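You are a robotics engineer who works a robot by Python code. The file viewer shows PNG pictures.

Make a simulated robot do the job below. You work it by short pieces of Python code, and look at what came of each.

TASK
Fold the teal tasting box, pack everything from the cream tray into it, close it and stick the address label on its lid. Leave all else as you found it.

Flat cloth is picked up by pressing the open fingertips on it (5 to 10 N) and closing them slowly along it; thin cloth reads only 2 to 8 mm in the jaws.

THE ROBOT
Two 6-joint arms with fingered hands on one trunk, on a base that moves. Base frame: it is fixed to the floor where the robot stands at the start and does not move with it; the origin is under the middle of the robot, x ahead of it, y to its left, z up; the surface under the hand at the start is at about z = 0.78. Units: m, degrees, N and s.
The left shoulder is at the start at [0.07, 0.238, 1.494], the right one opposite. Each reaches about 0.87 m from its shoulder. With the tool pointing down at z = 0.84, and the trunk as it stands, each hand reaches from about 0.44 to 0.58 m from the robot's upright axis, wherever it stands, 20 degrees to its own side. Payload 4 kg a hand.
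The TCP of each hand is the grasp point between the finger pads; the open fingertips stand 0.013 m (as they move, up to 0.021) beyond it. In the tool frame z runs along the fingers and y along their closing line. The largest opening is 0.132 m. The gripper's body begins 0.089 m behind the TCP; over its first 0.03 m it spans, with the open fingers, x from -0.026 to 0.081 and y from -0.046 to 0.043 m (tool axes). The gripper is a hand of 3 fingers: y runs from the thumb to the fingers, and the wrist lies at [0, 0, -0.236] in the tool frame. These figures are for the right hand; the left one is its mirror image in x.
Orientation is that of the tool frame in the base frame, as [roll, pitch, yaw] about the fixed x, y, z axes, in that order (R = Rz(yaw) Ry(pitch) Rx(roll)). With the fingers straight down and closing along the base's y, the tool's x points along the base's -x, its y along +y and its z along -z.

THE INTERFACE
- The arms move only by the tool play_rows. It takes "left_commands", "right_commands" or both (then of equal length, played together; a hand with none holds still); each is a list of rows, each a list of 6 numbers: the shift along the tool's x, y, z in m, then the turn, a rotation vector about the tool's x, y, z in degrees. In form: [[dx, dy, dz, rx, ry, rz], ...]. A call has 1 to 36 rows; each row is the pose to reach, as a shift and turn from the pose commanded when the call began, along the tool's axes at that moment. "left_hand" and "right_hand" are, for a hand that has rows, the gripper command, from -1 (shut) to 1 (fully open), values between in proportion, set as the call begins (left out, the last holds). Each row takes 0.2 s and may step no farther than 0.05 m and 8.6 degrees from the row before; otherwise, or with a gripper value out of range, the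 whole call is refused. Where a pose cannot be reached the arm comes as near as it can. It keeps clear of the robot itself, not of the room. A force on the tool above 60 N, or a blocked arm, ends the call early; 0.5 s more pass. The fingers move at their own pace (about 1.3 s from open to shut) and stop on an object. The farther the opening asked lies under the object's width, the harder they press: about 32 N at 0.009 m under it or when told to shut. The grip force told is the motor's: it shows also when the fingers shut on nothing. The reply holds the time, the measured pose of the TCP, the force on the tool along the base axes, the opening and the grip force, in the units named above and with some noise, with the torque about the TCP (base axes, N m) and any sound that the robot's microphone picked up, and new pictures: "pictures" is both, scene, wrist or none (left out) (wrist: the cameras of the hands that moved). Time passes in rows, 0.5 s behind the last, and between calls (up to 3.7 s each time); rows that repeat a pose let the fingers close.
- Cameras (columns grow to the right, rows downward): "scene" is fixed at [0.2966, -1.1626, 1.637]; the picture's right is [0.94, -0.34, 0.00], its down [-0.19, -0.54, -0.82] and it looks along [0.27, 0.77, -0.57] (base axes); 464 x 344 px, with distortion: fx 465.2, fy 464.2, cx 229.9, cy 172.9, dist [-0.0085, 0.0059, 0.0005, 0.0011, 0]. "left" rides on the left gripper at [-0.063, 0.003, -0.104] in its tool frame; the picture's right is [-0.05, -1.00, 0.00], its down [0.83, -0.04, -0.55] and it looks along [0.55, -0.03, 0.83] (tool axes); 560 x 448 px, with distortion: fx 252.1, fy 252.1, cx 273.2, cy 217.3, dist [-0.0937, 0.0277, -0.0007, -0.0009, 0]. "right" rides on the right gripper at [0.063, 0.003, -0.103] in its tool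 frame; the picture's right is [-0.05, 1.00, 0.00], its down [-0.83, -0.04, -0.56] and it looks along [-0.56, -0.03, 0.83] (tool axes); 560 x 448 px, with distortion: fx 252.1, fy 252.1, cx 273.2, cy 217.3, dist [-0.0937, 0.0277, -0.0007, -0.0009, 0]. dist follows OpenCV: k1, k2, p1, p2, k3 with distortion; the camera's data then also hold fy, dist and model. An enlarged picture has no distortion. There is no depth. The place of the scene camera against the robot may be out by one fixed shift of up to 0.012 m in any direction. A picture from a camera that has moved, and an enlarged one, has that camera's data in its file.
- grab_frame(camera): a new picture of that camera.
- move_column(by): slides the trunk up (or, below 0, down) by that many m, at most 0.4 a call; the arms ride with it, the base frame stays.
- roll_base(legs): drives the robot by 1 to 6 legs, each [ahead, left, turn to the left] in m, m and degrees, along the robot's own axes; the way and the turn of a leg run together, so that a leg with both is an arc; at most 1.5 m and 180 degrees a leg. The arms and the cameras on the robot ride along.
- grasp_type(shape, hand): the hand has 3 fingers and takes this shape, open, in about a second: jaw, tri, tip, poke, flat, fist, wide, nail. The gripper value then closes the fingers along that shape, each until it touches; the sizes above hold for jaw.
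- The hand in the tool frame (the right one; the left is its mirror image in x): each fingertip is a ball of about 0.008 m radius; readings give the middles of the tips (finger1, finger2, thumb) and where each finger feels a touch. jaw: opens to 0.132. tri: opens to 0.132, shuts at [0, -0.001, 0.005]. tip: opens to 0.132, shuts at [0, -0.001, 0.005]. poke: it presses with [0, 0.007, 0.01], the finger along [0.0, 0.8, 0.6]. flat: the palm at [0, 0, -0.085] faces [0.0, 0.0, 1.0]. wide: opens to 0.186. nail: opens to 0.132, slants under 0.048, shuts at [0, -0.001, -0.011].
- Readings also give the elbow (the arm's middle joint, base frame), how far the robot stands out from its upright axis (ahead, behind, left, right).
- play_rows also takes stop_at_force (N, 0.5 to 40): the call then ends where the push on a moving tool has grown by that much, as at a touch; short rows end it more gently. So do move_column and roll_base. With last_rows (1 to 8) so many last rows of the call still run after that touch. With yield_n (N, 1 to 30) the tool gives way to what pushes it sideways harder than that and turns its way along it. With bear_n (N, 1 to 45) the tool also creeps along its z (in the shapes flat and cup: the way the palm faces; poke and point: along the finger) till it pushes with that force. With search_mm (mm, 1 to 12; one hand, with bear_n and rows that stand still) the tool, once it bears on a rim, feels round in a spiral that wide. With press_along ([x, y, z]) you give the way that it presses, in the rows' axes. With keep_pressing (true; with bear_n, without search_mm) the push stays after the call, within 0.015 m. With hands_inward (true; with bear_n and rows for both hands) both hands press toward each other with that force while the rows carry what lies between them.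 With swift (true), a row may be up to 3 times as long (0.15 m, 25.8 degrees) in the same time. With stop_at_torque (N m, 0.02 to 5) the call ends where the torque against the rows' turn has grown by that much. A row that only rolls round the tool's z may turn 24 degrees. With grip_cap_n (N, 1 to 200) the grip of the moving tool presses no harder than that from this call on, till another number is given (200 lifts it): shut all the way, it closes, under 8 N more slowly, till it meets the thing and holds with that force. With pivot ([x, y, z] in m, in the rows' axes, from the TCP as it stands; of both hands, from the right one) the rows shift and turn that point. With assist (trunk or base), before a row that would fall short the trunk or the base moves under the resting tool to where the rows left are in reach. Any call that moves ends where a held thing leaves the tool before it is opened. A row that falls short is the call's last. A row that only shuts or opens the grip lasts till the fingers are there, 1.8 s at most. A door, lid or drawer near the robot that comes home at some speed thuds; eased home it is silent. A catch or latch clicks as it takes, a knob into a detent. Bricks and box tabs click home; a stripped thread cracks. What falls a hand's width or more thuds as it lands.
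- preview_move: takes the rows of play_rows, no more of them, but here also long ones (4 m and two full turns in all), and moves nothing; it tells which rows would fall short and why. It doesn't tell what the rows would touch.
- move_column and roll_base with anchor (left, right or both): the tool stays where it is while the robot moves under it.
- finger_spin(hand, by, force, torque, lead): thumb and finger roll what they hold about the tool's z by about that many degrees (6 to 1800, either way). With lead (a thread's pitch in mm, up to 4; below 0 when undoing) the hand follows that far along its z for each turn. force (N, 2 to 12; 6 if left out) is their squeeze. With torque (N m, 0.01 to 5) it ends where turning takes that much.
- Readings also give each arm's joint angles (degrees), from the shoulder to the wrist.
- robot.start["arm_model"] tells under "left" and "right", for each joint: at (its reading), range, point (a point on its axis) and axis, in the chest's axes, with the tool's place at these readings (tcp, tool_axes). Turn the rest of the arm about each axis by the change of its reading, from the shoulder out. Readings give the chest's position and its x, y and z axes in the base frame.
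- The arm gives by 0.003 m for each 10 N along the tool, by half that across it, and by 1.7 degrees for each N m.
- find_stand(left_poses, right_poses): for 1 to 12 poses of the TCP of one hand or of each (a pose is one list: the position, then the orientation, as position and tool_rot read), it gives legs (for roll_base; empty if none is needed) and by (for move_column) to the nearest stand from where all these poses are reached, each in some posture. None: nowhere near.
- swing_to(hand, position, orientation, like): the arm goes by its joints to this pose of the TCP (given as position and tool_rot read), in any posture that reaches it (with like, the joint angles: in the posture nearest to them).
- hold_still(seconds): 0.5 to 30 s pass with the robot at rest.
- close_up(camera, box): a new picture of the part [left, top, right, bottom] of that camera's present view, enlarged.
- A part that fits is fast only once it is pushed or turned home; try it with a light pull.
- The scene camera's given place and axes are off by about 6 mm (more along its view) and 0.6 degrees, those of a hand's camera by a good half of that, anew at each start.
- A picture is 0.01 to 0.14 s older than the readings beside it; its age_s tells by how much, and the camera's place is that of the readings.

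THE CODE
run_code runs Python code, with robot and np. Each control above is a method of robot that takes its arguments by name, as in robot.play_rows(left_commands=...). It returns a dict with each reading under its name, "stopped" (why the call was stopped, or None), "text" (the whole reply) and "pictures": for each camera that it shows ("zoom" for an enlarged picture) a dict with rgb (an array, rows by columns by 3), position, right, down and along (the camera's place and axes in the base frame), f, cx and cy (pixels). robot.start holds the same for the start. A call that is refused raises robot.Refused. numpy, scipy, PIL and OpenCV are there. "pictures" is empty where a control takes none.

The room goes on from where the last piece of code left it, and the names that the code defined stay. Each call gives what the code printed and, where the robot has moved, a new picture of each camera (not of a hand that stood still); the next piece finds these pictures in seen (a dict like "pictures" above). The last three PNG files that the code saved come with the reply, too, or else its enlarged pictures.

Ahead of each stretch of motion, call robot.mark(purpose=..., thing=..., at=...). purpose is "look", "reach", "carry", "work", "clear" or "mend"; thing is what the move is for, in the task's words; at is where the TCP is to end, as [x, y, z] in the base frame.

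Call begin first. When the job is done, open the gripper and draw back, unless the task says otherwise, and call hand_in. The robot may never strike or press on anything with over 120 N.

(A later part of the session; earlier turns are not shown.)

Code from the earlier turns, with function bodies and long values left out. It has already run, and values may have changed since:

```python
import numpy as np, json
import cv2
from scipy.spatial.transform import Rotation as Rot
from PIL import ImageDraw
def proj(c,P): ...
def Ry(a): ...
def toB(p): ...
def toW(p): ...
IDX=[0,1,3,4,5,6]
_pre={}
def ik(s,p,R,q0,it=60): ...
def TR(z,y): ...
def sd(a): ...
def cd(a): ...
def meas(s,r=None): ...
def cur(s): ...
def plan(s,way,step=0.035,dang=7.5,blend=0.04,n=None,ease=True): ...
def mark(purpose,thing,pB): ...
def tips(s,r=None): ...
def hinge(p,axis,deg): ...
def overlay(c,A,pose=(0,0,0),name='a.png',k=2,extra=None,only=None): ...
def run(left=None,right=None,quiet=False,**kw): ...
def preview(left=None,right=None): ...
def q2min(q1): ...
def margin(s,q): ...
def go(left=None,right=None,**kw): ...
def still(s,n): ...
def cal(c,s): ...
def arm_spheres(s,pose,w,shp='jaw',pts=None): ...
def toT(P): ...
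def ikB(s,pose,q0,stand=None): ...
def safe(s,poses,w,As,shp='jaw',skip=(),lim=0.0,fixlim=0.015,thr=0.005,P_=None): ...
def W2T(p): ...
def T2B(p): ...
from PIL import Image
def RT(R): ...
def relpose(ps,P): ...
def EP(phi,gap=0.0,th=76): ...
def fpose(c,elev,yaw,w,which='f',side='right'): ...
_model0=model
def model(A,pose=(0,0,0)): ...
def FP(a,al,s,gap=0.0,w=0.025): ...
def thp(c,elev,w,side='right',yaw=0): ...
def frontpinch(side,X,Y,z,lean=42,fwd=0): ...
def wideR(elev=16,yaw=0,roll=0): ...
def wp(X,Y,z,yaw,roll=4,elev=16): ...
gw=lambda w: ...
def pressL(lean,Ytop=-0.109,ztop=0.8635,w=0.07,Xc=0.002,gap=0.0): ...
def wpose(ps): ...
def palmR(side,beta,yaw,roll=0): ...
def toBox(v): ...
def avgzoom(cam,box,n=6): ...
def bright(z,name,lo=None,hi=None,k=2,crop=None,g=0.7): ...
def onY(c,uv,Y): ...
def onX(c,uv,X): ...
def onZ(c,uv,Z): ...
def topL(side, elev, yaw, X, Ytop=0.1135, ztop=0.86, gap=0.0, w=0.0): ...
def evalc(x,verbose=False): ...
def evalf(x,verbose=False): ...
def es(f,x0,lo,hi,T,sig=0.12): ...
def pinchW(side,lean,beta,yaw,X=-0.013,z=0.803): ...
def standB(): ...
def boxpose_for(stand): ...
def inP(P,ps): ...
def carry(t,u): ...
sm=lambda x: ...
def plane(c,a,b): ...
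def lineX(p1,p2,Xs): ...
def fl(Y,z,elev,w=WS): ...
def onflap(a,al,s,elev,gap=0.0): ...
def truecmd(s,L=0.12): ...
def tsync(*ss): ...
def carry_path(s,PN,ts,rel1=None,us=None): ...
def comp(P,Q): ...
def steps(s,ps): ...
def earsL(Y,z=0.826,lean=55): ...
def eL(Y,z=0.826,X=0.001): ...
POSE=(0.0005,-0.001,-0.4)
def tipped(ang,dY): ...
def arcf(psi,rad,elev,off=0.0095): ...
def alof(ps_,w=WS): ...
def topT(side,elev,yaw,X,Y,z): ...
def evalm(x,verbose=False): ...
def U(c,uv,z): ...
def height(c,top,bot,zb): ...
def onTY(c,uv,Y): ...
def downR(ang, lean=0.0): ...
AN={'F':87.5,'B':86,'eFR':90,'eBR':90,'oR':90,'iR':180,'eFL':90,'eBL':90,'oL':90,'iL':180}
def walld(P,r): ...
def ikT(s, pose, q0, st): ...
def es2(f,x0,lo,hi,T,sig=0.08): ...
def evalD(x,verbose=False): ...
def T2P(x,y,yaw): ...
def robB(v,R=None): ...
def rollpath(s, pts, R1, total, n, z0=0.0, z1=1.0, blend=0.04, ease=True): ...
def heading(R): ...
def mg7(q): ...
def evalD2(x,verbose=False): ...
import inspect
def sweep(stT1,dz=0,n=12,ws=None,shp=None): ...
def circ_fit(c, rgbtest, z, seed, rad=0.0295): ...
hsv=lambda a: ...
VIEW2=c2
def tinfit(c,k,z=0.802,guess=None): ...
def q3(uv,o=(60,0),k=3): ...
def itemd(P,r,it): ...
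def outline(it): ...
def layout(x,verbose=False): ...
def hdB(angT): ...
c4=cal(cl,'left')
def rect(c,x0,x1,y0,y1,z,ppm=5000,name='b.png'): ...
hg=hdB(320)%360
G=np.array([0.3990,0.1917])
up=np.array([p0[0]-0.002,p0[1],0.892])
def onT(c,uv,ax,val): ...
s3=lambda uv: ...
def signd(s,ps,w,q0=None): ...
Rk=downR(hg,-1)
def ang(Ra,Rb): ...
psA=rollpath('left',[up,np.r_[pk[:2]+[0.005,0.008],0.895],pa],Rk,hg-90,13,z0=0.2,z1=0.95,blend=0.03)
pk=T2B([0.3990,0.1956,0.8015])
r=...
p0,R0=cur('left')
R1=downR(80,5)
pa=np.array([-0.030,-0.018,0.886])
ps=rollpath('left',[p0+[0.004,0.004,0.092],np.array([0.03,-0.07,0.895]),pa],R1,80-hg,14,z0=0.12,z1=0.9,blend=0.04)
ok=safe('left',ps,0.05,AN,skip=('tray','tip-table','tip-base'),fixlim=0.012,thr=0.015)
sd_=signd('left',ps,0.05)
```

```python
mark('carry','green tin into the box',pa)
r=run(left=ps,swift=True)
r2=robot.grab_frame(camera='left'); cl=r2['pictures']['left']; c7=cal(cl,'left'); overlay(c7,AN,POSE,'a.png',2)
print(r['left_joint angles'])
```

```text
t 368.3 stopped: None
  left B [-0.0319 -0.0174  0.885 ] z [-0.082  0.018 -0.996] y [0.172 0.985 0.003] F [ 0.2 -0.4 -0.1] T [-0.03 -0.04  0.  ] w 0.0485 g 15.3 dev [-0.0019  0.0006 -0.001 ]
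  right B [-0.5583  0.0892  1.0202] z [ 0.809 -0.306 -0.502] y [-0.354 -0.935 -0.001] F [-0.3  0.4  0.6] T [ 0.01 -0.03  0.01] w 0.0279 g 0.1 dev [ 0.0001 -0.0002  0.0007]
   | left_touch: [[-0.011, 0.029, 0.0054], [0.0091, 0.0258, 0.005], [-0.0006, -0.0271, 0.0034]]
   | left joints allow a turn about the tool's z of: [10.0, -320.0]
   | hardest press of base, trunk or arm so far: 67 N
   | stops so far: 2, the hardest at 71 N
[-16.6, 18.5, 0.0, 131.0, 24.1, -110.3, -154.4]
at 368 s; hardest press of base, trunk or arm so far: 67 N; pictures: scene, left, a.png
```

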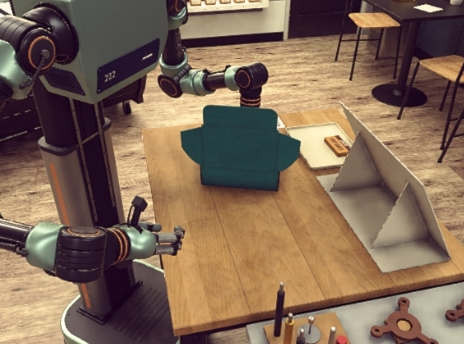

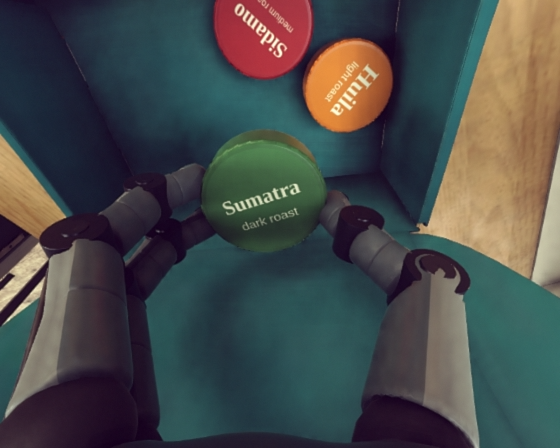

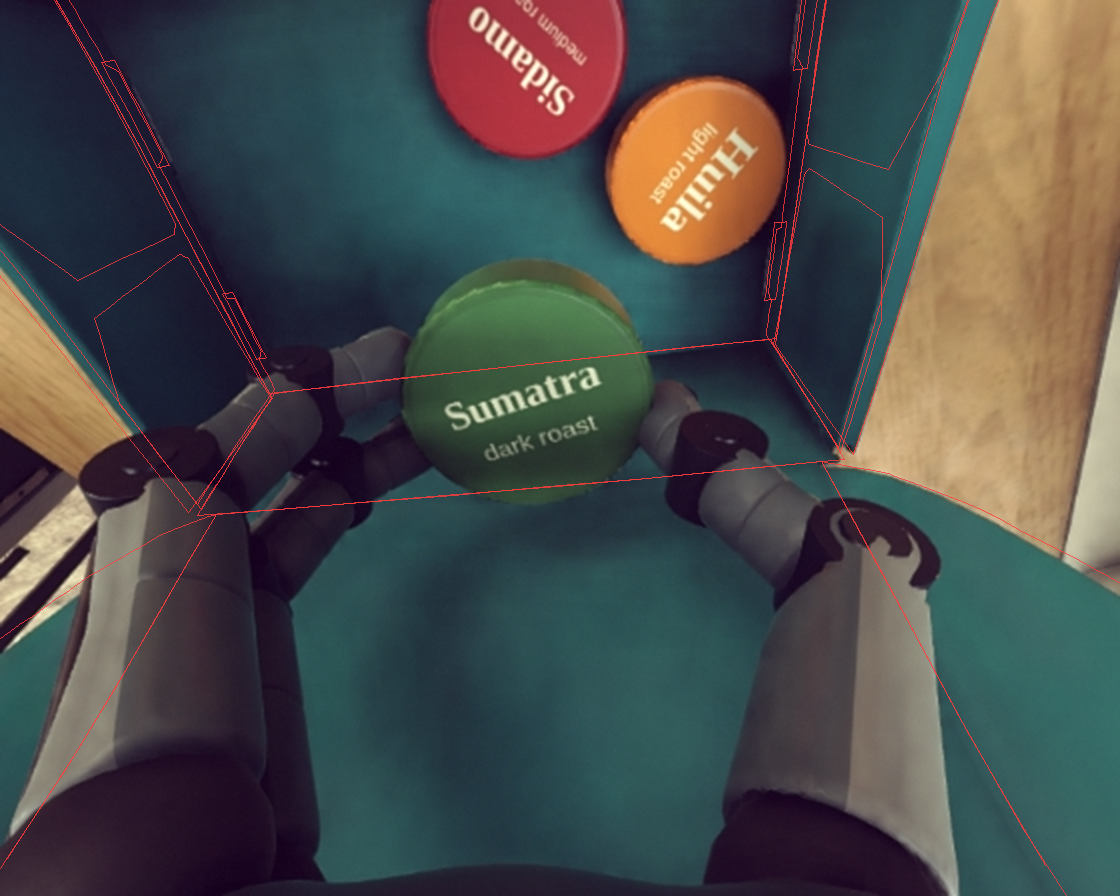

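```python
fo=tinfit(c7,'orange',0.803,guess=toT([-0.002,-0.076,0.8])); fr=tinfit(c7,'red',0.803,guess=toT([0.015,-0.022,0.8])+[0,0,0])
TO=T2B([fo[0],fo[1],0.8])[:2]; print('orange',TO,fo[2]); 
if fr is not None: print('red',T2B([fr[0],fr[1],0.8]),fr[2])
pl=np.array([-0.034,-0.0215,0.8015]); Rl=downR(78,4)
ps=plan('left',[(pl+[0.001,0,0.06],downR(79,4.5)),(pl,Rl)],step=0.022,blend=0.01)
ok=safe('left',ps,0.05,AN,skip=('tip-base','tip-table'),thr=0.01)
n_,P_,r_=arm_spheres('left',ps[-1],0.058,'jaw'); dT=itemd(P_,r_,('tin',TO))*1000; print(ok,dT)
if ok and dT>3.5:
    mark('carry','green tin into the box',pl)
    r=go(left=ps)
    dz=toB(meas('left')[0])[2]
    if r['stopped'] is None and dz<0.804 and r['left_force'][2]<10:
        mark('clear','green tin',pl)
        r=run(left=still('left',1),left_hand=gw(0.058))
```

```text
orange [-0.00148336 -0.0742515 ] 0.027423873884326034
red [ 0.0350908  -0.02288771  0.8       ] 0.02492703341922619
left rows 5 min margin 6.2 err 0.0000 jump 4 end q [ -18.   11.  117.   14.  -98. -166.]
    3 m7.1 {} {'abox-lid': 9.8}
    4 m6.2 {} {'abox-lid': 8.8}
True 6.554297977864075
t 369.6 stopped: None
  left B [-0.0348 -0.0233  0.801 ] z [-0.073  0.017 -0.997] y [0.206 0.978 0.002] F [-1.6  0.4  2.6] T [-0.01 -0.05 -0.05] w 0.0485 g 14.9 dev [-0.0008 -0.0018 -0.0005]
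  right B [-0.5594  0.0888  1.019 ] z [ 0.809 -0.306 -0.502] y [-0.354 -0.935 -0.001] F [-0.5 -0.1 -0.2] T [ 0.   -0.02 -0.02] w 0.0279 g 0.1 dev [-0.0011 -0.0006 -0.0005]
   | left_touch: [[-0.0108, 0.0291, 0.0046], [0.0085, 0.026, 0.0047], [-0.001, -0.0275, 0.0038]]
   | left joints allow a turn about the tool's z of: [0.0, -330.0]
   | hardest press of base, trunk or arm so far: 67 N
   | stops so far: 2, the hardest at 71 N
t 370.6 stopped: None
  left B [-0.0338 -0.0207  0.8011] z [-0.073  0.017 -0.997] y [0.206 0.978 0.002] F [ 0.2 -0.1 -0.2] T [ 0.   -0.01  0.  ] w 0.0574 g 0.1 dev [ 0.0002  0.0008 -0.0004]
  right B [-0.5591  0.0889  1.0192] z [ 0.809 -0.306 -0.502] y [-0.354 -0.935 -0.001] F [0.2 0.8 0.5] T [ 0.   -0.01 -0.01] w 0.0279 g 0.1 dev [-0.0007 -0.0005 -0.0003]
   | left_mean force: [0.05, -0.19, 0.51]
   | right_mean force: [-0.05, 0.03, 0.19]
   | left joints allow a turn about the tool's z of: [0.0, -330.0]
   | hardest press of base, trunk or arm so far: 67 N
   | stops so far: 2, the hardest at 71 N
at 371 s; hardest press of base, trunk or arm so far: 67 N; pictures: scene, left
```

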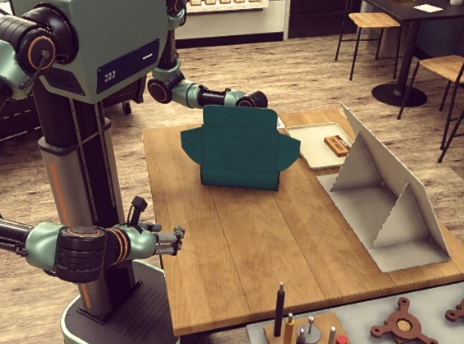

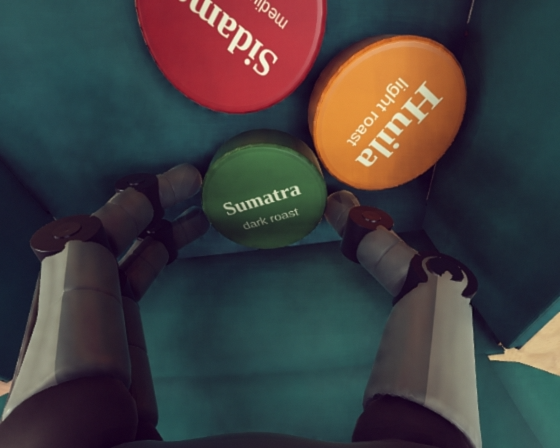

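```python
def tri(obs):
    A=np.zeros((3,3)); b=np.zeros(3)
    for o,p in obs:
        d=np.array(p,float)-o; d/=np.linalg.norm(d); M_=np.eye(3)-np.outer(d,d); A+=M_; b+=M_@o
    return np.linalg.solve(A,b)
o2=W2T(VIEW2['position']); o4=W2T(c4['position'])
A_=tri([(o2,(0.4775,0.199,0.793)),(o4,(0.4775,0.1885,0.793))]); B_=tri([(o2,(0.472,0.312,0.793)),(o4,(0.472,0.303,0.793))]); zc=(A_[2]+B_[2])/2
lift=lambda o,p:o+(np.array(p)-o)*(zc-o[2])/(p[2]-o[2])
C_=lift(o2,(0.528,0.315,0.793)); D_=lift(o4,(0.5335,0.192,0.793)); print(A_,B_,C_,D_)
CC=(A_+B_+C_+D_)/4; print(CC,np.linalg.norm(B_-A_),np.linalg.norm(C_-B_),np.linalg.norm(D_-A_),np.degrees(np.arctan2(*(B_-A_)[[1,0]])))
tsync('left'); p0,R0=cur('left')
pk=T2B([CC[0],CC[1],0.7992]); Rk=downR(hdB(182.7)); pa=pk+[0,0,0.06]
up=np.array([p0[0]+0.004,p0[1],0.89])
psA=plan('left',[(up,downR(80,4.5)),(np.r_[pk[:2]+[-0.01,0.02],0.885],Rk),(pa,Rk)],step=0.042,blend=0.035)
ok=safe('left',psA,0.06,AN,skip=('tray','tip-table','tip-base'),fixlim=0.012,thr=0.008); sd_=signd('left',psA+[(pk,Rk)],0.066); print(ok,min(sd_))
for p in psA: print(p[0].round(3),round(heading(p[1])%360))
```

```text
[0.47423069 0.20030464 0.80122306] [0.46895078 0.30930658 0.80122237] [0.52193392 0.31226321 0.80122271] [0.52853103 0.20296001 0.80122271]
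[0.49841161 0.25620861 0.80122271] 0.10912974318997495 0.05306556082713935 0.054365226843889086 92.77316416262744
left rows 12 min margin 6.3 err 0.0000 jump 15 end q [  32.   39.   49.   32.  -88. -159.]
True (66, 'abox')
[-0.033 -0.022  0.823] 78
[-0.031 -0.022  0.864] 79
[-0.016 -0.04   0.89 ] 82
[ 0.011 -0.072  0.889] 86
[ 0.037 -0.105  0.888] 91
[ 0.064 -0.137  0.888] 95
[ 0.09  -0.17   0.887] 99
[ 0.117 -0.202  0.887] 103
[ 0.143 -0.235  0.886] 107
[ 0.169 -0.267  0.885] 111
[ 0.192 -0.299  0.875] 114
[ 0.198 -0.311  0.859] 114
at 371 s; hardest press of base, trunk or arm so far: 67 N; pictures: scene
```

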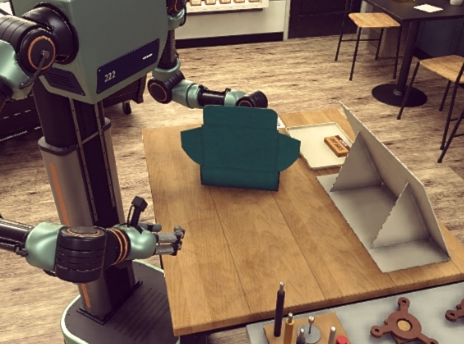

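```python
mark('reach','carton of drip bags',pk)
r=go(left=psA,quiet=True); print(r['stopped'],r['left_force'],toT(toB(meas('left')[0])).round(4))
r2=robot.grab_frame(camera='left'); cl=r2['pictures']['left']; c8=cal(cl,'left'); rect(c8,0.44,0.57,0.18,0.33,0.801,ppm=6000,name='b.png')
ps=plan('left',[(pk+[0,0,0.03],Rk),(pk,Rk)],step=0.018,blend=0.01); print(preview(left=ps)['text'])
```

```text
None [0.0, -0.8, 0.1] [0.4955 0.2581 0.8613]
every row is in reach
left fingertips at the last pose, as now bent (base frame): [[1.074, 0.02, 0.795], [1.072, -0.004, 0.795], [1.148, 0.003, 0.796]]
at 374 s; hardest press of base, trunk or arm so far: 67 N; pictures: scene, left, b.png
```

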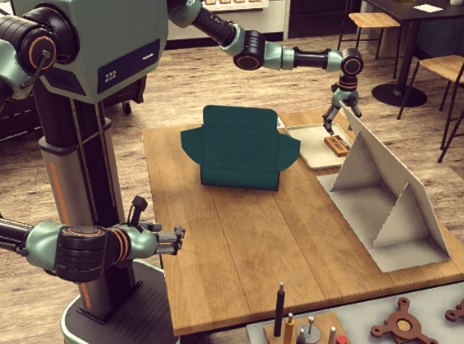

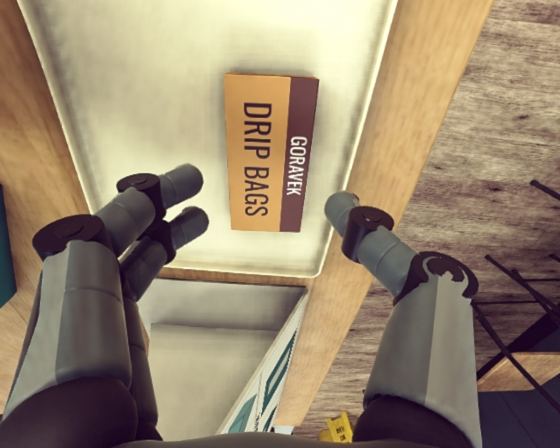

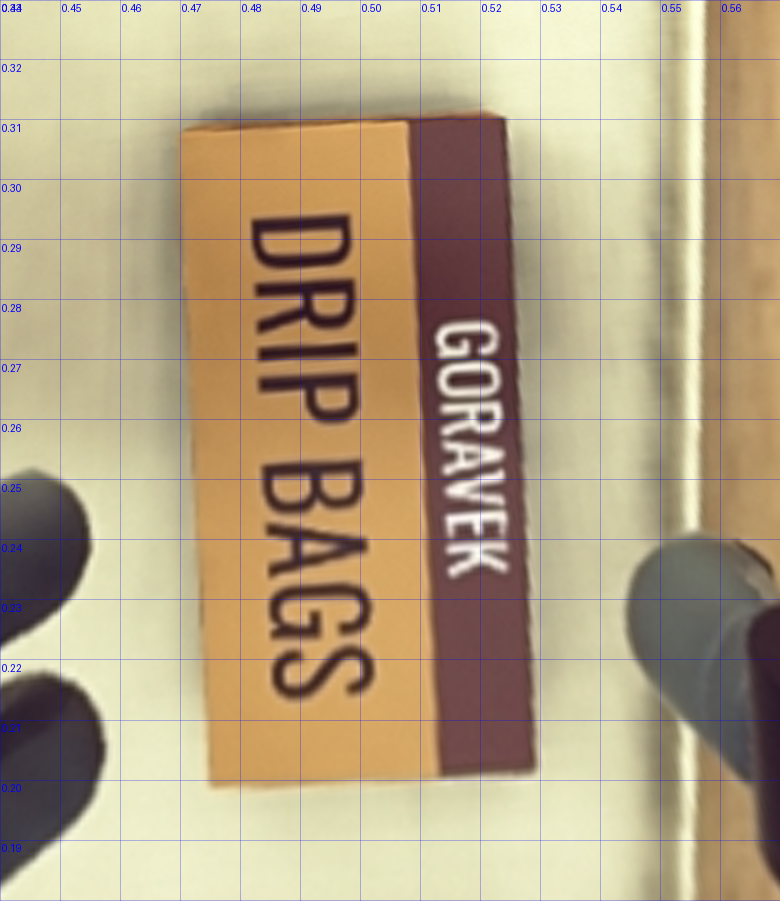

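```python
pk=T2B([0.4990,0.2548,0.7995])
ps=plan('left',[(pk+[0,0,0.03],Rk),(pk,Rk)],step=0.017,blend=0.01)
r=go(left=ps,left_hand=gw(0.066)); print(toT(tips('left')).round(4))
if r['stopped'] is None and abs(r['left_force'][2])<5:
    r=run(left=still('left',1),left_hand=gw(0.040),grip_cap_n=12); print(r['left_fingertips'])
```

```text
t 375.9 stopped: None
  left B [ 0.1972 -0.3107  0.8019] z [-0.001  0.002 -1.   ] y [-0.412  0.911  0.002] F [ 0.2 -0.8  0. ] T [ 0.    0.01 -0.02] w 0.0652 g 0.0 dev [-0.      0.0011  0.0024]
  right B [-0.5584  0.0872  1.0203] z [ 0.809 -0.306 -0.502] y [-0.354 -0.935 -0.001] F [-0.3 -0.3  0.4] T [ 0.   -0.01  0.  ] w 0.0279 g 0.1 dev [ 0.     -0.0021  0.0008]
   | left joints allow a turn about the tool's z of: [0.0, -330.0]
   | hardest press of base, trunk or arm so far: 67 N
   | stops so far: 2, the hardest at 71 N
[[0.4567 0.2659 0.7968]
 [0.4591 0.2421 0.7973]
 [0.5397 0.2576 0.7967]]
t 376.9 stopped: None
  left B [ 0.1976 -0.3106  0.8018] z [ 0.001  0.002 -1.   ] y [-0.412  0.911  0.002] F [-0.5  0.7  0.5] T [-0.01 -0.    0.  ] w 0.0501 g 11.8 dev [0.0003 0.0011 0.0023]
  right B [-0.5585  0.0872  1.0203] z [ 0.809 -0.306 -0.502] y [-0.354 -0.935 -0.001] F [-0.2  0.9 -0.2] T [ 0.02  0.02 -0.02] w 0.0279 g 0.0 dev [-0.0001 -0.0022  0.0008]
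   | left_mean force: [-0.01, 0.01, 0.14]
   | left_touch: [[-0.0121, 0.0267, 0.0051], [0.0115, 0.0272, 0.0048], [-0.0003, -0.0271, 0.0039]]
   | right_mean force: [0.02, -0.19, 0.04]
   | left joints allow a turn about the tool's z of: [0.0, -330.0]
   | hardest press of base, trunk or arm so far: 67 N
   | stops so far: 2, the hardest at 71 N
[[-0.0118, 0.0324, 0.0052], [0.0127, 0.0326, 0.0053], [0.0003, -0.0336, 0.0045]]
at 377 s; hardest press of base, trunk or arm so far: 67 N; pictures: scene, left
```

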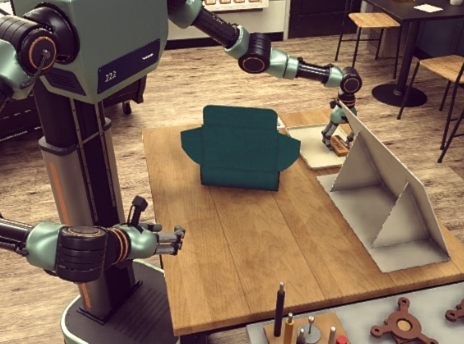

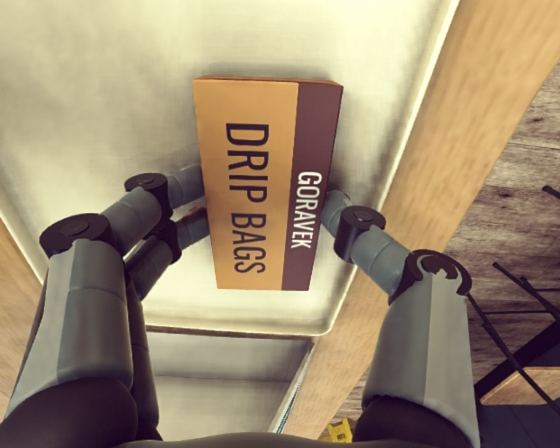

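```python
p0,R0=cur('left'); R1=downR(89); pa=np.array([0.005,0.036,0.893])
ps=plan('left',[(p0+[-0.004,0.008,0.085],R0),(np.array([0.07,-0.11,0.897]),downR(100)),(pa,R1)],step=0.042,blend=0.045)
ok=safe('left',ps,0.05,AN,skip=('tray','tip-table'),fixlim=0.012); print(len(ps),ok)
for p in ps: print(p[0].round(3),round(heading(p[1])%360))
if ok:
    mark('carry','carton of drip bags into the box',pa)
    r=go(left=ps)
    r2=robot.grab_frame(camera='left'); cl=r2['pictures']['left']; c9=cal(cl,'left'); overlay(c9,AN,POSE,'a.png',2)
```

```text
left rows 13 min margin 3.4 err 0.0000 jump 13 end q [ -28.   23.  141.   21. -109. -142.]
13 True
[ 0.196 -0.31   0.819] 114
[ 0.195 -0.306  0.858] 114
[ 0.183 -0.288  0.885] 113
[ 0.162 -0.254  0.888] 111
[ 0.141 -0.221  0.89 ] 108
[ 0.12  -0.188  0.892] 106
[ 0.099 -0.155  0.894] 103
[ 0.078 -0.123  0.896] 101
[ 0.06  -0.088  0.896] 98
[ 0.044 -0.053  0.895] 96
[ 0.029 -0.017  0.894] 93
[0.013 0.019 0.893] 90
[0.005 0.036 0.893] 89
t 380.6 stopped: None
  left B [0.0059 0.0351 0.8965] z [ 0.002  0.005 -1.   ] y [0.017 1.    0.005] F [-0.3  0.3  0.3] T [-0.04  0.   -0.01] w 0.0497 g 11.2 dev [ 0.0009 -0.0009  0.0035]
  right B [-0.5588  0.0874  1.0192] z [ 0.809 -0.306 -0.502] y [-0.354 -0.935 -0.001] F [-1.2 -0.2  0. ] T [ 0.01 -0.03  0.04] w 0.0279 g 0.1 dev [-0.0004 -0.002  -0.0003]
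   | left_touch: [[-0.0125, 0.0267, 0.0052], [0.0107, 0.0273, 0.0045], [0.0003, -0.0276, 0.0037]]
   | left joints allow a turn about the tool's z of: [30.0, -310.0]
   | hardest press of base, trunk or arm so far: 67 N
   | stops so far: 2, the hardest at 71 N
at 381 s; hardest press of base, trunk or arm so far: 67 N; pictures: scene, left, a.png
```

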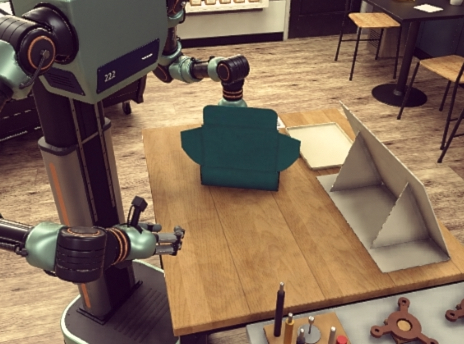

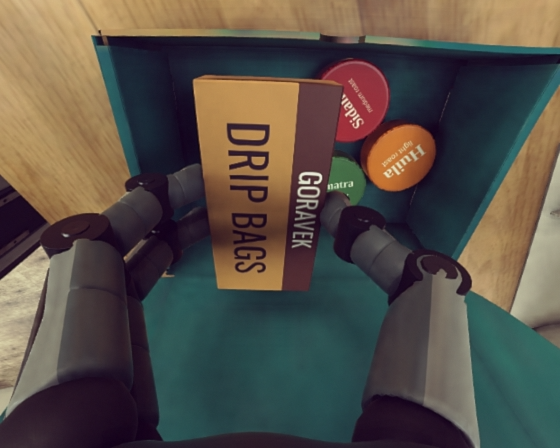

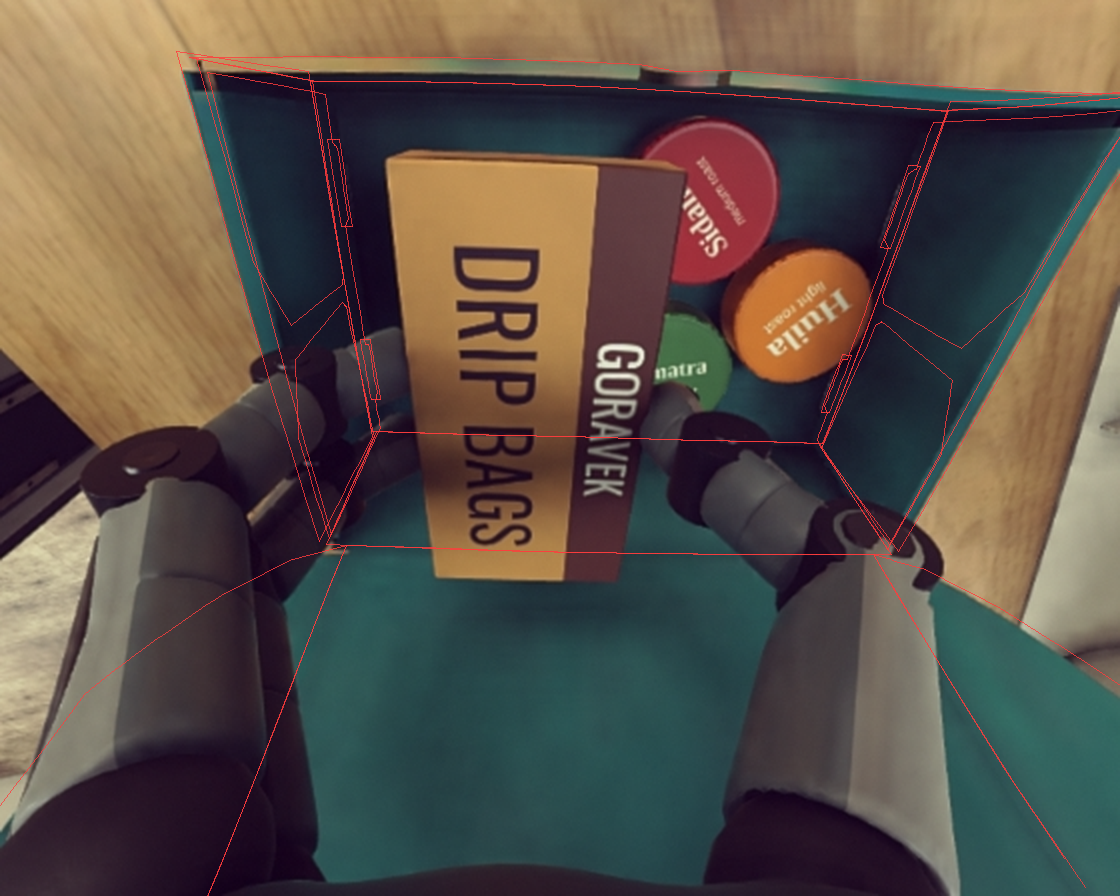

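```python
tsync('left'); print(cur('left')[0], toB(meas('left')[0]))
fr=tinfit(c9,'red',0.803,guess=toT([0.039,-0.03,0.8])); print(T2B([fr[0],fr[1],0.8]),fr[2])
pl=np.array([0.004,0.0410,0.8000]); Rl=downR(89.5)
ps=plan('left',[(pl+[0,0,0.06],Rl),(pl,Rl)],step=0.022,blend=0.01)
ok=safe('left',ps,0.058,AN,skip=('tip-base','tip-table'),thr=0.006)
if ok:
    mark('carry','carton of drip bags into the box',pl)
    r=go(left=ps)
    dz=toB(meas('left')[0])[2]
    if r['stopped'] is None and dz<0.8035 and r['left_force'][2]<10:
        mark('clear','carton of drip bags',pl)
        r=run(left=still('left',1),left_hand=gw(0.059))
```

```text
[0.00556327 0.03704465 0.89333333] [0.00591315 0.03510893 0.8965    ]
[ 0.04293089 -0.03198904  0.8       ] 0.02023585907627863
left rows 6 min margin 4.8 err 0.0000 jump 3 end q [ -31.   13.  126.   11.  -94. -152.]
    4 m16.7 {} {'fa2-iL': 5.9}
    5 m18.2 {} {'fa2-iL': 5.9}
t 382.3 stopped: None
  left B [0.0011 0.0412 0.8015] z [ 0.002 -0.004 -1.   ] y [ 0.01   1.    -0.003] F [ 0.  -0.2  0.1] T [ 0.02 -0.02 -0.01] w 0.0497 g 12.0 dev [-0.0029  0.0002  0.0015]
  right B [-0.5587  0.0875  1.0192] z [ 0.809 -0.306 -0.502] y [-0.354 -0.935 -0.001] F [ 0.  -0.2  0.7] T [0.   0.   0.02] w 0.0279 g 0.0 dev [-0.0004 -0.0019 -0.0003]
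   | left_touch: [[-0.0116, 0.0272, 0.0053], [0.0105, 0.0277, 0.0048], [0.0001, -0.0276, 0.0035]]
   | left joints allow a turn about the tool's z of: [20.0, -320.0]
   | hardest press of base, trunk or arm so far: 67 N
   | stops so far: 2, the hardest at 71 N
t 383.3 stopped: None
  left B [0.0011 0.0412 0.8019] z [ 0.002 -0.005 -1.   ] y [ 0.01   1.    -0.005] F [-0.2  0.4 -0.2] T [ 0.02  0.01 -0.01] w 0.0578 g 0.0 dev [-0.0029  0.0002  0.0019]
  right B [-0.5588  0.0876  1.0192] z [ 0.809 -0.306 -0.502] y [-0.354 -0.935 -0.001] F [-0.2  0.2  0.2] T [0.04 0.02 0.  ] w 0.0279 g 0.0 dev [-0.0004 -0.0018 -0.0003]
   | left_mean force: [0.03, -0.01, -0.34]
   | right_mean force: [-0.14, -0.22, -0.1]
   | left joints allow a turn about the tool's z of: [20.0, -320.0]
   | hardest press of base, trunk or arm so far: 67 N
   | stops so far: 2, the hardest at 71 N
at 383 s; hardest press of base, trunk or arm so far: 67 N; pictures: scene, left
```

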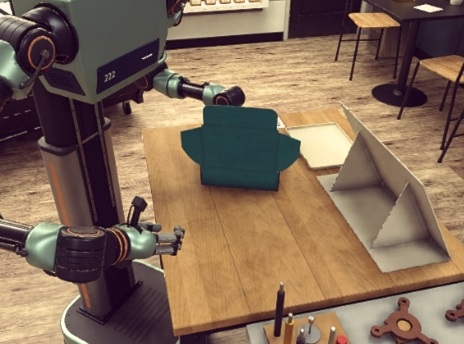

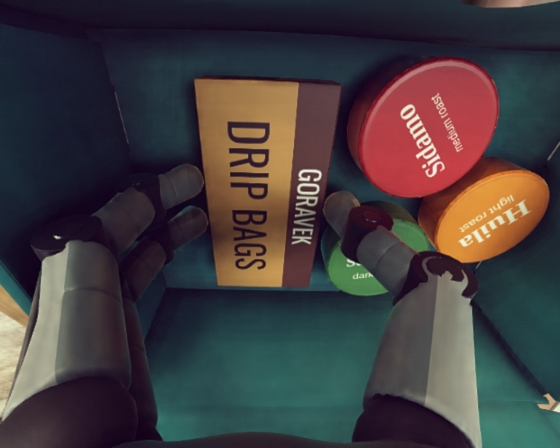

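```python
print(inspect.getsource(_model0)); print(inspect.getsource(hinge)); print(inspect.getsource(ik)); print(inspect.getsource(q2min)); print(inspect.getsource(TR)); print(_pre['left'][5], _pre['right'][5])
M=model(AN)
for k in ('lid','T','dL'): print(k,M[k].round(4).tolist())
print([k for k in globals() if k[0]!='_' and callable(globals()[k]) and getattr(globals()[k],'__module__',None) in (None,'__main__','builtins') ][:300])
```

```text
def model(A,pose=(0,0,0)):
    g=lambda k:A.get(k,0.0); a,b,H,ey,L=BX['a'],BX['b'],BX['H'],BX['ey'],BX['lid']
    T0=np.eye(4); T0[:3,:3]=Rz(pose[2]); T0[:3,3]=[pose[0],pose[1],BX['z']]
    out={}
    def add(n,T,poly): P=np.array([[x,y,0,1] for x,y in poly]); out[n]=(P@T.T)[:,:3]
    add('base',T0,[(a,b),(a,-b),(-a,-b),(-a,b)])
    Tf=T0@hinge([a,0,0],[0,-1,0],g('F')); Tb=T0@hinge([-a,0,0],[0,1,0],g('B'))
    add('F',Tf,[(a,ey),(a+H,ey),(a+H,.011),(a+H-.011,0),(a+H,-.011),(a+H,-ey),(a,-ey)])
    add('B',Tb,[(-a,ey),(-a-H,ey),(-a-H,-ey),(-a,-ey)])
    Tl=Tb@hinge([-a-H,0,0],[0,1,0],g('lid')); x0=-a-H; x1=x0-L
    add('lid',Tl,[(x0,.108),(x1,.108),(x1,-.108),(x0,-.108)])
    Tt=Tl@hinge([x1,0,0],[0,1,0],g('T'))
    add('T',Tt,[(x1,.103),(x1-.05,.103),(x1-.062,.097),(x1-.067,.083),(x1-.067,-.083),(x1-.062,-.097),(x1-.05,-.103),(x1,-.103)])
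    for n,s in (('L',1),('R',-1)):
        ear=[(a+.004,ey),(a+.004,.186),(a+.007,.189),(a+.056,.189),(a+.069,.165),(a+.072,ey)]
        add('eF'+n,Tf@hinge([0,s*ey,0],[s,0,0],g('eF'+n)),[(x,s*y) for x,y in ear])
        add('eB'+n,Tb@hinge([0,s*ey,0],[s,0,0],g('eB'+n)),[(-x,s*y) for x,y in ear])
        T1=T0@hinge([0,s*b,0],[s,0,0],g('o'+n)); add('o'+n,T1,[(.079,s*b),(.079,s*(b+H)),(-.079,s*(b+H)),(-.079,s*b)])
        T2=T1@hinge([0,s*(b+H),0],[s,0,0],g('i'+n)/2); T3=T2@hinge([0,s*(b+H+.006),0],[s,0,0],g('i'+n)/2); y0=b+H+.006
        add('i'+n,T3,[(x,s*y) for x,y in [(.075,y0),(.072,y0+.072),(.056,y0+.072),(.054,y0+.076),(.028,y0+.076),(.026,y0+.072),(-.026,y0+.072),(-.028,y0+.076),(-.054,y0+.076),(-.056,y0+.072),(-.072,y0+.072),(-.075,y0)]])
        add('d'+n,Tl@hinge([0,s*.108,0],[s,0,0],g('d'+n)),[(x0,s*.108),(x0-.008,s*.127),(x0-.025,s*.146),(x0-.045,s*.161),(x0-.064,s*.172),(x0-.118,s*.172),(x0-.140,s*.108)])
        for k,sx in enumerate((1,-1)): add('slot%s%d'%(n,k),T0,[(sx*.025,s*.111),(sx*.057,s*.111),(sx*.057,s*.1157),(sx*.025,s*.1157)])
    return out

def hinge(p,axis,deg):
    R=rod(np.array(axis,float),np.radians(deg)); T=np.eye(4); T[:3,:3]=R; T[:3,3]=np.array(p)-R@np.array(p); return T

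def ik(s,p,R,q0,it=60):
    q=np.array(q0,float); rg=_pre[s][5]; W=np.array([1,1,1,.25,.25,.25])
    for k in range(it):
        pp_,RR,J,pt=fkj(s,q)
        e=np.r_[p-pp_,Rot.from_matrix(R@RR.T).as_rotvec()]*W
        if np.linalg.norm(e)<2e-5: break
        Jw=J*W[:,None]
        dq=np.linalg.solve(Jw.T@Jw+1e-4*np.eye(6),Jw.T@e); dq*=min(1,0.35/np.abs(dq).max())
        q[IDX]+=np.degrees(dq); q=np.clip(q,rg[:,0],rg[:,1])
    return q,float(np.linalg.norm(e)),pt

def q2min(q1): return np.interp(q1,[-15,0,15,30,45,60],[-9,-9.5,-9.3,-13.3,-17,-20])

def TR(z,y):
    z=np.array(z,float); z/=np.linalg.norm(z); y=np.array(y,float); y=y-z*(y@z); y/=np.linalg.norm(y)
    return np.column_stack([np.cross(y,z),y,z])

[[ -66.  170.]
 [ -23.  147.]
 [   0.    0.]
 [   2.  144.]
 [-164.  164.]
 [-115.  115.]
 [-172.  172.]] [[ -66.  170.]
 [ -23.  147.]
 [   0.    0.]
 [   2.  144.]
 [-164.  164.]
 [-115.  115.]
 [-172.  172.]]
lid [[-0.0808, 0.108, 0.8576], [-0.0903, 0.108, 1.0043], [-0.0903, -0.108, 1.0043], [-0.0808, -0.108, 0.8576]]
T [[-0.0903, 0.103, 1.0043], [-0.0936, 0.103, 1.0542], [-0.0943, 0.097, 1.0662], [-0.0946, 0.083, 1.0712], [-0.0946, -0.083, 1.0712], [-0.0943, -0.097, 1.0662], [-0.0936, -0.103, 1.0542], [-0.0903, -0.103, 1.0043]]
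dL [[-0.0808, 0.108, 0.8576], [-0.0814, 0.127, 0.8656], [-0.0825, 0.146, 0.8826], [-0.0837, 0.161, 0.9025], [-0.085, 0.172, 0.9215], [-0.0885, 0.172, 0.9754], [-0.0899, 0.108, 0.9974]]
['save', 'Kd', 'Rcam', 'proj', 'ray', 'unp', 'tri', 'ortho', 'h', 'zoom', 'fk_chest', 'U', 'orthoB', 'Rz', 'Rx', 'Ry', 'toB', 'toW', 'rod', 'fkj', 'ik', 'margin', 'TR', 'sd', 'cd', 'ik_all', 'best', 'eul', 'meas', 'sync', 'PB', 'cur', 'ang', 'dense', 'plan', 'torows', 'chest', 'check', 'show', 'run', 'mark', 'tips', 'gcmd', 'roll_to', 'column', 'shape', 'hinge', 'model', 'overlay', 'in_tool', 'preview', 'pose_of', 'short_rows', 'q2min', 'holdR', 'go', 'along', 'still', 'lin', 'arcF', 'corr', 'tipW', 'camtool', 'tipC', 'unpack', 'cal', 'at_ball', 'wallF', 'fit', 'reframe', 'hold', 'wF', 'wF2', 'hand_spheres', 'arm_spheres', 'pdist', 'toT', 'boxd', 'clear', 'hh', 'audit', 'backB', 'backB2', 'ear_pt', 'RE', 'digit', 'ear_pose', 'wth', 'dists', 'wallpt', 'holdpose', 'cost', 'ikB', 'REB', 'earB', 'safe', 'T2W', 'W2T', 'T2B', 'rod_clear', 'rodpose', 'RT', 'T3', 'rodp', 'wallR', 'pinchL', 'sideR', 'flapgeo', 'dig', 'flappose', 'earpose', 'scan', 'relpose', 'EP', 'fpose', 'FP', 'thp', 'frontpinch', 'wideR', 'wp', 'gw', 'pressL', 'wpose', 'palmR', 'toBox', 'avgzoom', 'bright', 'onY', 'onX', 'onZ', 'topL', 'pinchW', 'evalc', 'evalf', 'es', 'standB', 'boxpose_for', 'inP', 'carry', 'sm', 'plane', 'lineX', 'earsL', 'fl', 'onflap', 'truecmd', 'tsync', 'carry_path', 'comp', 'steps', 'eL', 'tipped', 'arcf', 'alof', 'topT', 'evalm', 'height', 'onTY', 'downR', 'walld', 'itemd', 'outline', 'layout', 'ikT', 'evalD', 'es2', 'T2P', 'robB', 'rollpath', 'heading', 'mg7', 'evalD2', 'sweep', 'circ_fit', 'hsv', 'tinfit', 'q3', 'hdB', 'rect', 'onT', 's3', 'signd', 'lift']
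at 383 s; hardest press of base, trunk or arm so far: 67 N; pictures: none, as the robot has not moved
```

```python
z=avgzoom('scene',(170,90,310,195),6); zc_=cal(z,'scene')
HH=np.array([-0.0808,0,0.8576])
def lidaxes(th): return np.array([sd(th),0,cd(th)]),np.array([cd(th),0,-sd(th)])
def rectlid(c,th,name,ppm=3500,off=0.0,gain=1.0):
    s_,n_=lidaxes(th); ys=np.arange(-0.19,0.19,1/ppm); ss=np.arange(0.23,-0.09,-1/ppm); Y,S=np.meshgrid(ys,ss)
    P=HH+S.reshape(-1,1)*s_+Y.reshape(-1,1)*[0,1,0]+off*n_
    uv=proj(c,toW(P)).astype(np.float32).reshape(Y.shape+(2,))
    im=cv2.remap(np.clip(c['rgb']*gain,0,255).astype(np.uint8),uv[...,0],uv[...,1],cv2.INTER_CUBIC); I=Image.fromarray(im); D=ImageDraw.Draw(I,'RGBA')
    A=dict(AN); A['lid']=0; Mm=model(A); s0,_=lidaxes(-(90-AN['B']))
    for k in ('lid','T','dL','dR'):
        q=[((p[1]+0.19)*ppm,(0.23-(p-HH)@s0)*ppm) for p in Mm[k]]; D.line(q+q[:1],fill=(255,60,60,220))
    I.save(name)
rectlid(zc_,-3.7,'a.png',off=-0.003,gain=1.6)
```

```text
at 383 s; hardest press of base, trunk or arm so far: 67 N; pictures: a.png
```

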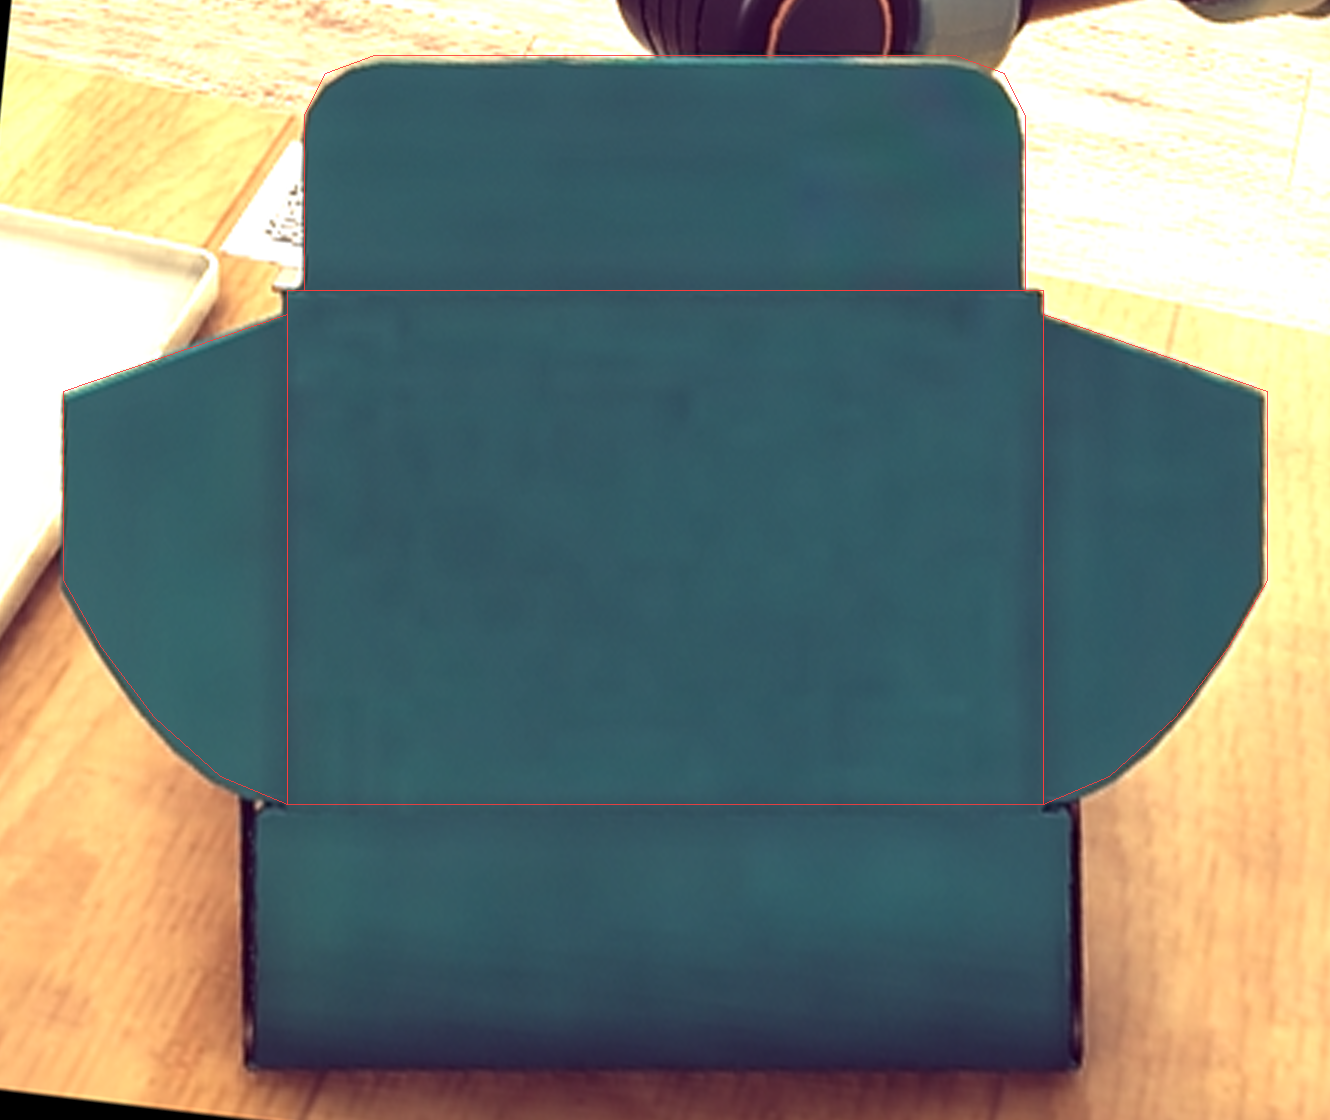

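```python
YH=np.array([0,1.,0]); SG={'right':1,'left':-1}
def AA(th,phi=0,psi=0,phiR=None):
    A=dict(AN); A['lid']=th+(90-AN['B']); A['dL']=phi; A['dR']=phi if phiR is None else phiR; A['T']=psi; return A
def flapP(side,th,phi,gam,tau,sp=0.108,wp_=0.036):
    g=SG[side]; s_,n_=lidaxes(th); f=g*YH*cd(phi)+n_*sd(phi); m=-g*YH*sd(phi)+n_*cd(phi)
    c=HH+sp*s_+g*0.108*YH+wp_*f-0.0015*m; z0=-(s_*cd(gam)+f*sd(gam))
    R=TR(z0*cd(tau)+m*sd(tau),-m*cd(tau)+z0*sd(tau)); return c-R@[0,-0.0005,0.0045],R
def tuckaxes(th,psi):
    t,m=lidaxes(th+psi); return HH+0.147*lidaxes(th)[0],t,m
def tuckP(side,th,psi,gam,tau,a=0.045,Y=0.083):
    g=SG[side]; C,t,m=tuckaxes(th,psi); c=C+a*t+g*Y*YH-0.0015*m; z0=-(g*YH*cd(gam)+t*sd(gam))
    R=TR(z0*cd(tau)+m*sd(tau),-m*cd(tau)+z0*sd(tau)); return c-R@[0,-0.0005,0.0045],R
def clampP(side,th,lam,Y0,sp=0.08,zf=0.840,gap=0.001,rot=0.0):
    # thumb on the lid, fingers behind the back wall; rot turns the whole pose about the hinge
    g=SG[side]; s_,n_=lidaxes(th); tb=HH+sp*s_-0.0118*n_; fg=np.array([-0.0828-0.008-gap,0,zf]); y=fg-tb; d=np.linalg.norm(y); y/=d
    z1=np.array([-y[2],0,y[0]]); z=z1*cd(lam)-g*YH*sd(lam); R=TR(z,y)
    for k in range(3):
        # the finger nearer the wall sets the gap
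        fg2=fg-[abs(R[0,0])*0.012,0,0]; y=fg2-tb; d=np.linalg.norm(y); y/=d; z1=np.array([-y[2],0,y[0]]); R=TR(z1*cd(lam)-g*YH*sd(lam),y)
    w=d-0.017; p=tb+Y0*YH-R@[0,-w/2-0.009,0.004]
    if rot: Q=Ry(rot); p=HH+Q@(p-HH); R=Q@R
    return (p,R),w
print(Ry(10)@[0,0,1])
def pushR(side,el,az):
    g=SG[side]; z=-np.array([cd(el)*cd(az),g*cd(el)*sd(az),sd(el)]); return z
Q0={'left':[5,40,0,90,50,-90,-40],'right':[5,40,0,90,50,-90,-40]}
def bestq(s,pose,stand):
    out=[]
    for q5 in (-120,-40,40,120):
        for q6 in (-70,70):
            for q7 in (-110,0,110):
                q,e,pt=ikB(s,pose,[10,30,0,90,q5,q6,q7],stand)
                if e<1e-3 and not any(np.abs(q-o).max()<2 for o in out): out.append(q)
    return out
for D in (0.44,0.48,0.52):
  for zc in (1.30,1.38,1.46):
    st=(D,0,180,zc); print('D',D,'z',zc)
    for nm,s,ps_ in (('B0',"right",flapP('right',-3.7,0,15,0)),('B1','right',flapP('right',0,100,15,15)),('B2','right',flapP('right',54,100,15,15)),('cl','right',clampP('right',54,55,0.0)[0]),('T0','left',tuckP('left',54,0,0,20)),('T1','left',tuckP('left',54,82,0,20))):
        qs=bestq(s,ps_,st); print('   ',nm,[(q[IDX].round().astype(int).tolist(),round(margin(s,q))) for q in qs if q[5]<0 or len(qs)==1])
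```

```text
[0.17364818 0.         0.98480775]
D 0.44 z 1.3
    B0 []
    B1 []
    B2 []
    cl [([41, -4, 35, 57, -104, 28], 11)]
    T0 [([1, 15, 103, 91, -102, -41], 13)]
    T1 [([-19, 17, 109, 91, -70, -133], 26)]
D 0.44 z 1.38
    B0 [([27, -5, 84, 12, -114, 7], 1)]
    B1 [([4, -21, 112, -8, -99, 94], -12)]
    B2 [([-36, -18, 104, 87, -17, -5], -9)]
    cl []
    T0 [([0, 12, 90, 85, -102, -55], 13)]
    T1 [([-16, 12, 93, 92, -72, -148], 21)]
D 0.44 z 1.46
    B0 [([25, -4, 73, 12, -101, 4], 8)]
    B1 [([1, -17, 101, -4, -85, 95], -7)]
    B2 [([-28, -12, 83, 132, -19, -47], -3)]
    cl []
    T0 [([4, 9, 71, 80, -100, -71], 15)]
    T1 [([-9, 9, 71, 93, -74, -163], 9)]
D 0.48 z 1.3
    B0 []
    B1 [([18, -20, 110, -9, -111, 97], -10)]
    B2 []
    cl []
    T0 [([8, 13, 95, 89, -104, -42], 11)]
    T1 [([-12, 15, 103, 90, -73, -132], 24)]
D 0.48 z 1.38
    B0 [([35, -4, 72, 13, -109, 7], 6)]
    B1 [([11, -17, 104, -5, -98, 97], -8)]
    B2 [([-30, -16, 101, 76, -15, 8], -7)]
    cl []
    T0 [([8, 10, 81, 83, -103, -57], 12)]
    T1 [([-9, 11, 87, 90, -74, -147], 20)]
D 0.48 z 1.46
    B0 [([34, -3, 59, 12, -96, 3], 11)]
    B1 [([8, -14, 93, -2, -84, 98], -5)]
    B2 [([-22, -12, 80, 130, -16, -43], -3)]
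    cl []
    T0 [([12, 8, 61, 78, -100, -73], 15)]
    T1 [([-2, 8, 64, 92, -74, -163], 9)]
D 0.52 z 1.3
    B0 [([47, -4, 65, 14, -115, 9], 0)]
    B1 [([24, -17, 101, -4, -108, 101], -5)]
    B2 [([-27, -22, 113, 36, -25, 44], -13)]
    cl []
    T0 [([16, 11, 86, 87, -105, -45], 10)]
    T1 [([-4, 13, 97, 88, -75, -132], 22)]
D 0.52 z 1.38
    B0 [([44, -3, 56, 13, -103, 6], 12)]
    B1 [([18, -15, 94, -2, -95, 100], -4)]
    B2 [([-23, -15, 97, 65, -14, 20], -6)]
    cl []
    T0 [([16, 9, 71, 81, -104, -59], 11)]
    T1 [([-2, 10, 79, 89, -75, -147], 19)]
D 0.52 z 1.46
    B0 [([45, -3, 40, 13, -88, 2], 14)]
    B1 [([15, -12, 84, 0, -82, 100], -3)]
    B2 [([-16, -11, 75, 128, -15, -41], -2)]
    cl []
    T0 [([21, 7, 48, 76, -100, -77], 15)]
    T1 [([6, 8, 55, 91, -75, -164], 8)]
at 383 s; hardest press of base, trunk or arm so far: 67 N; pictures: none, as the robot has not moved
```

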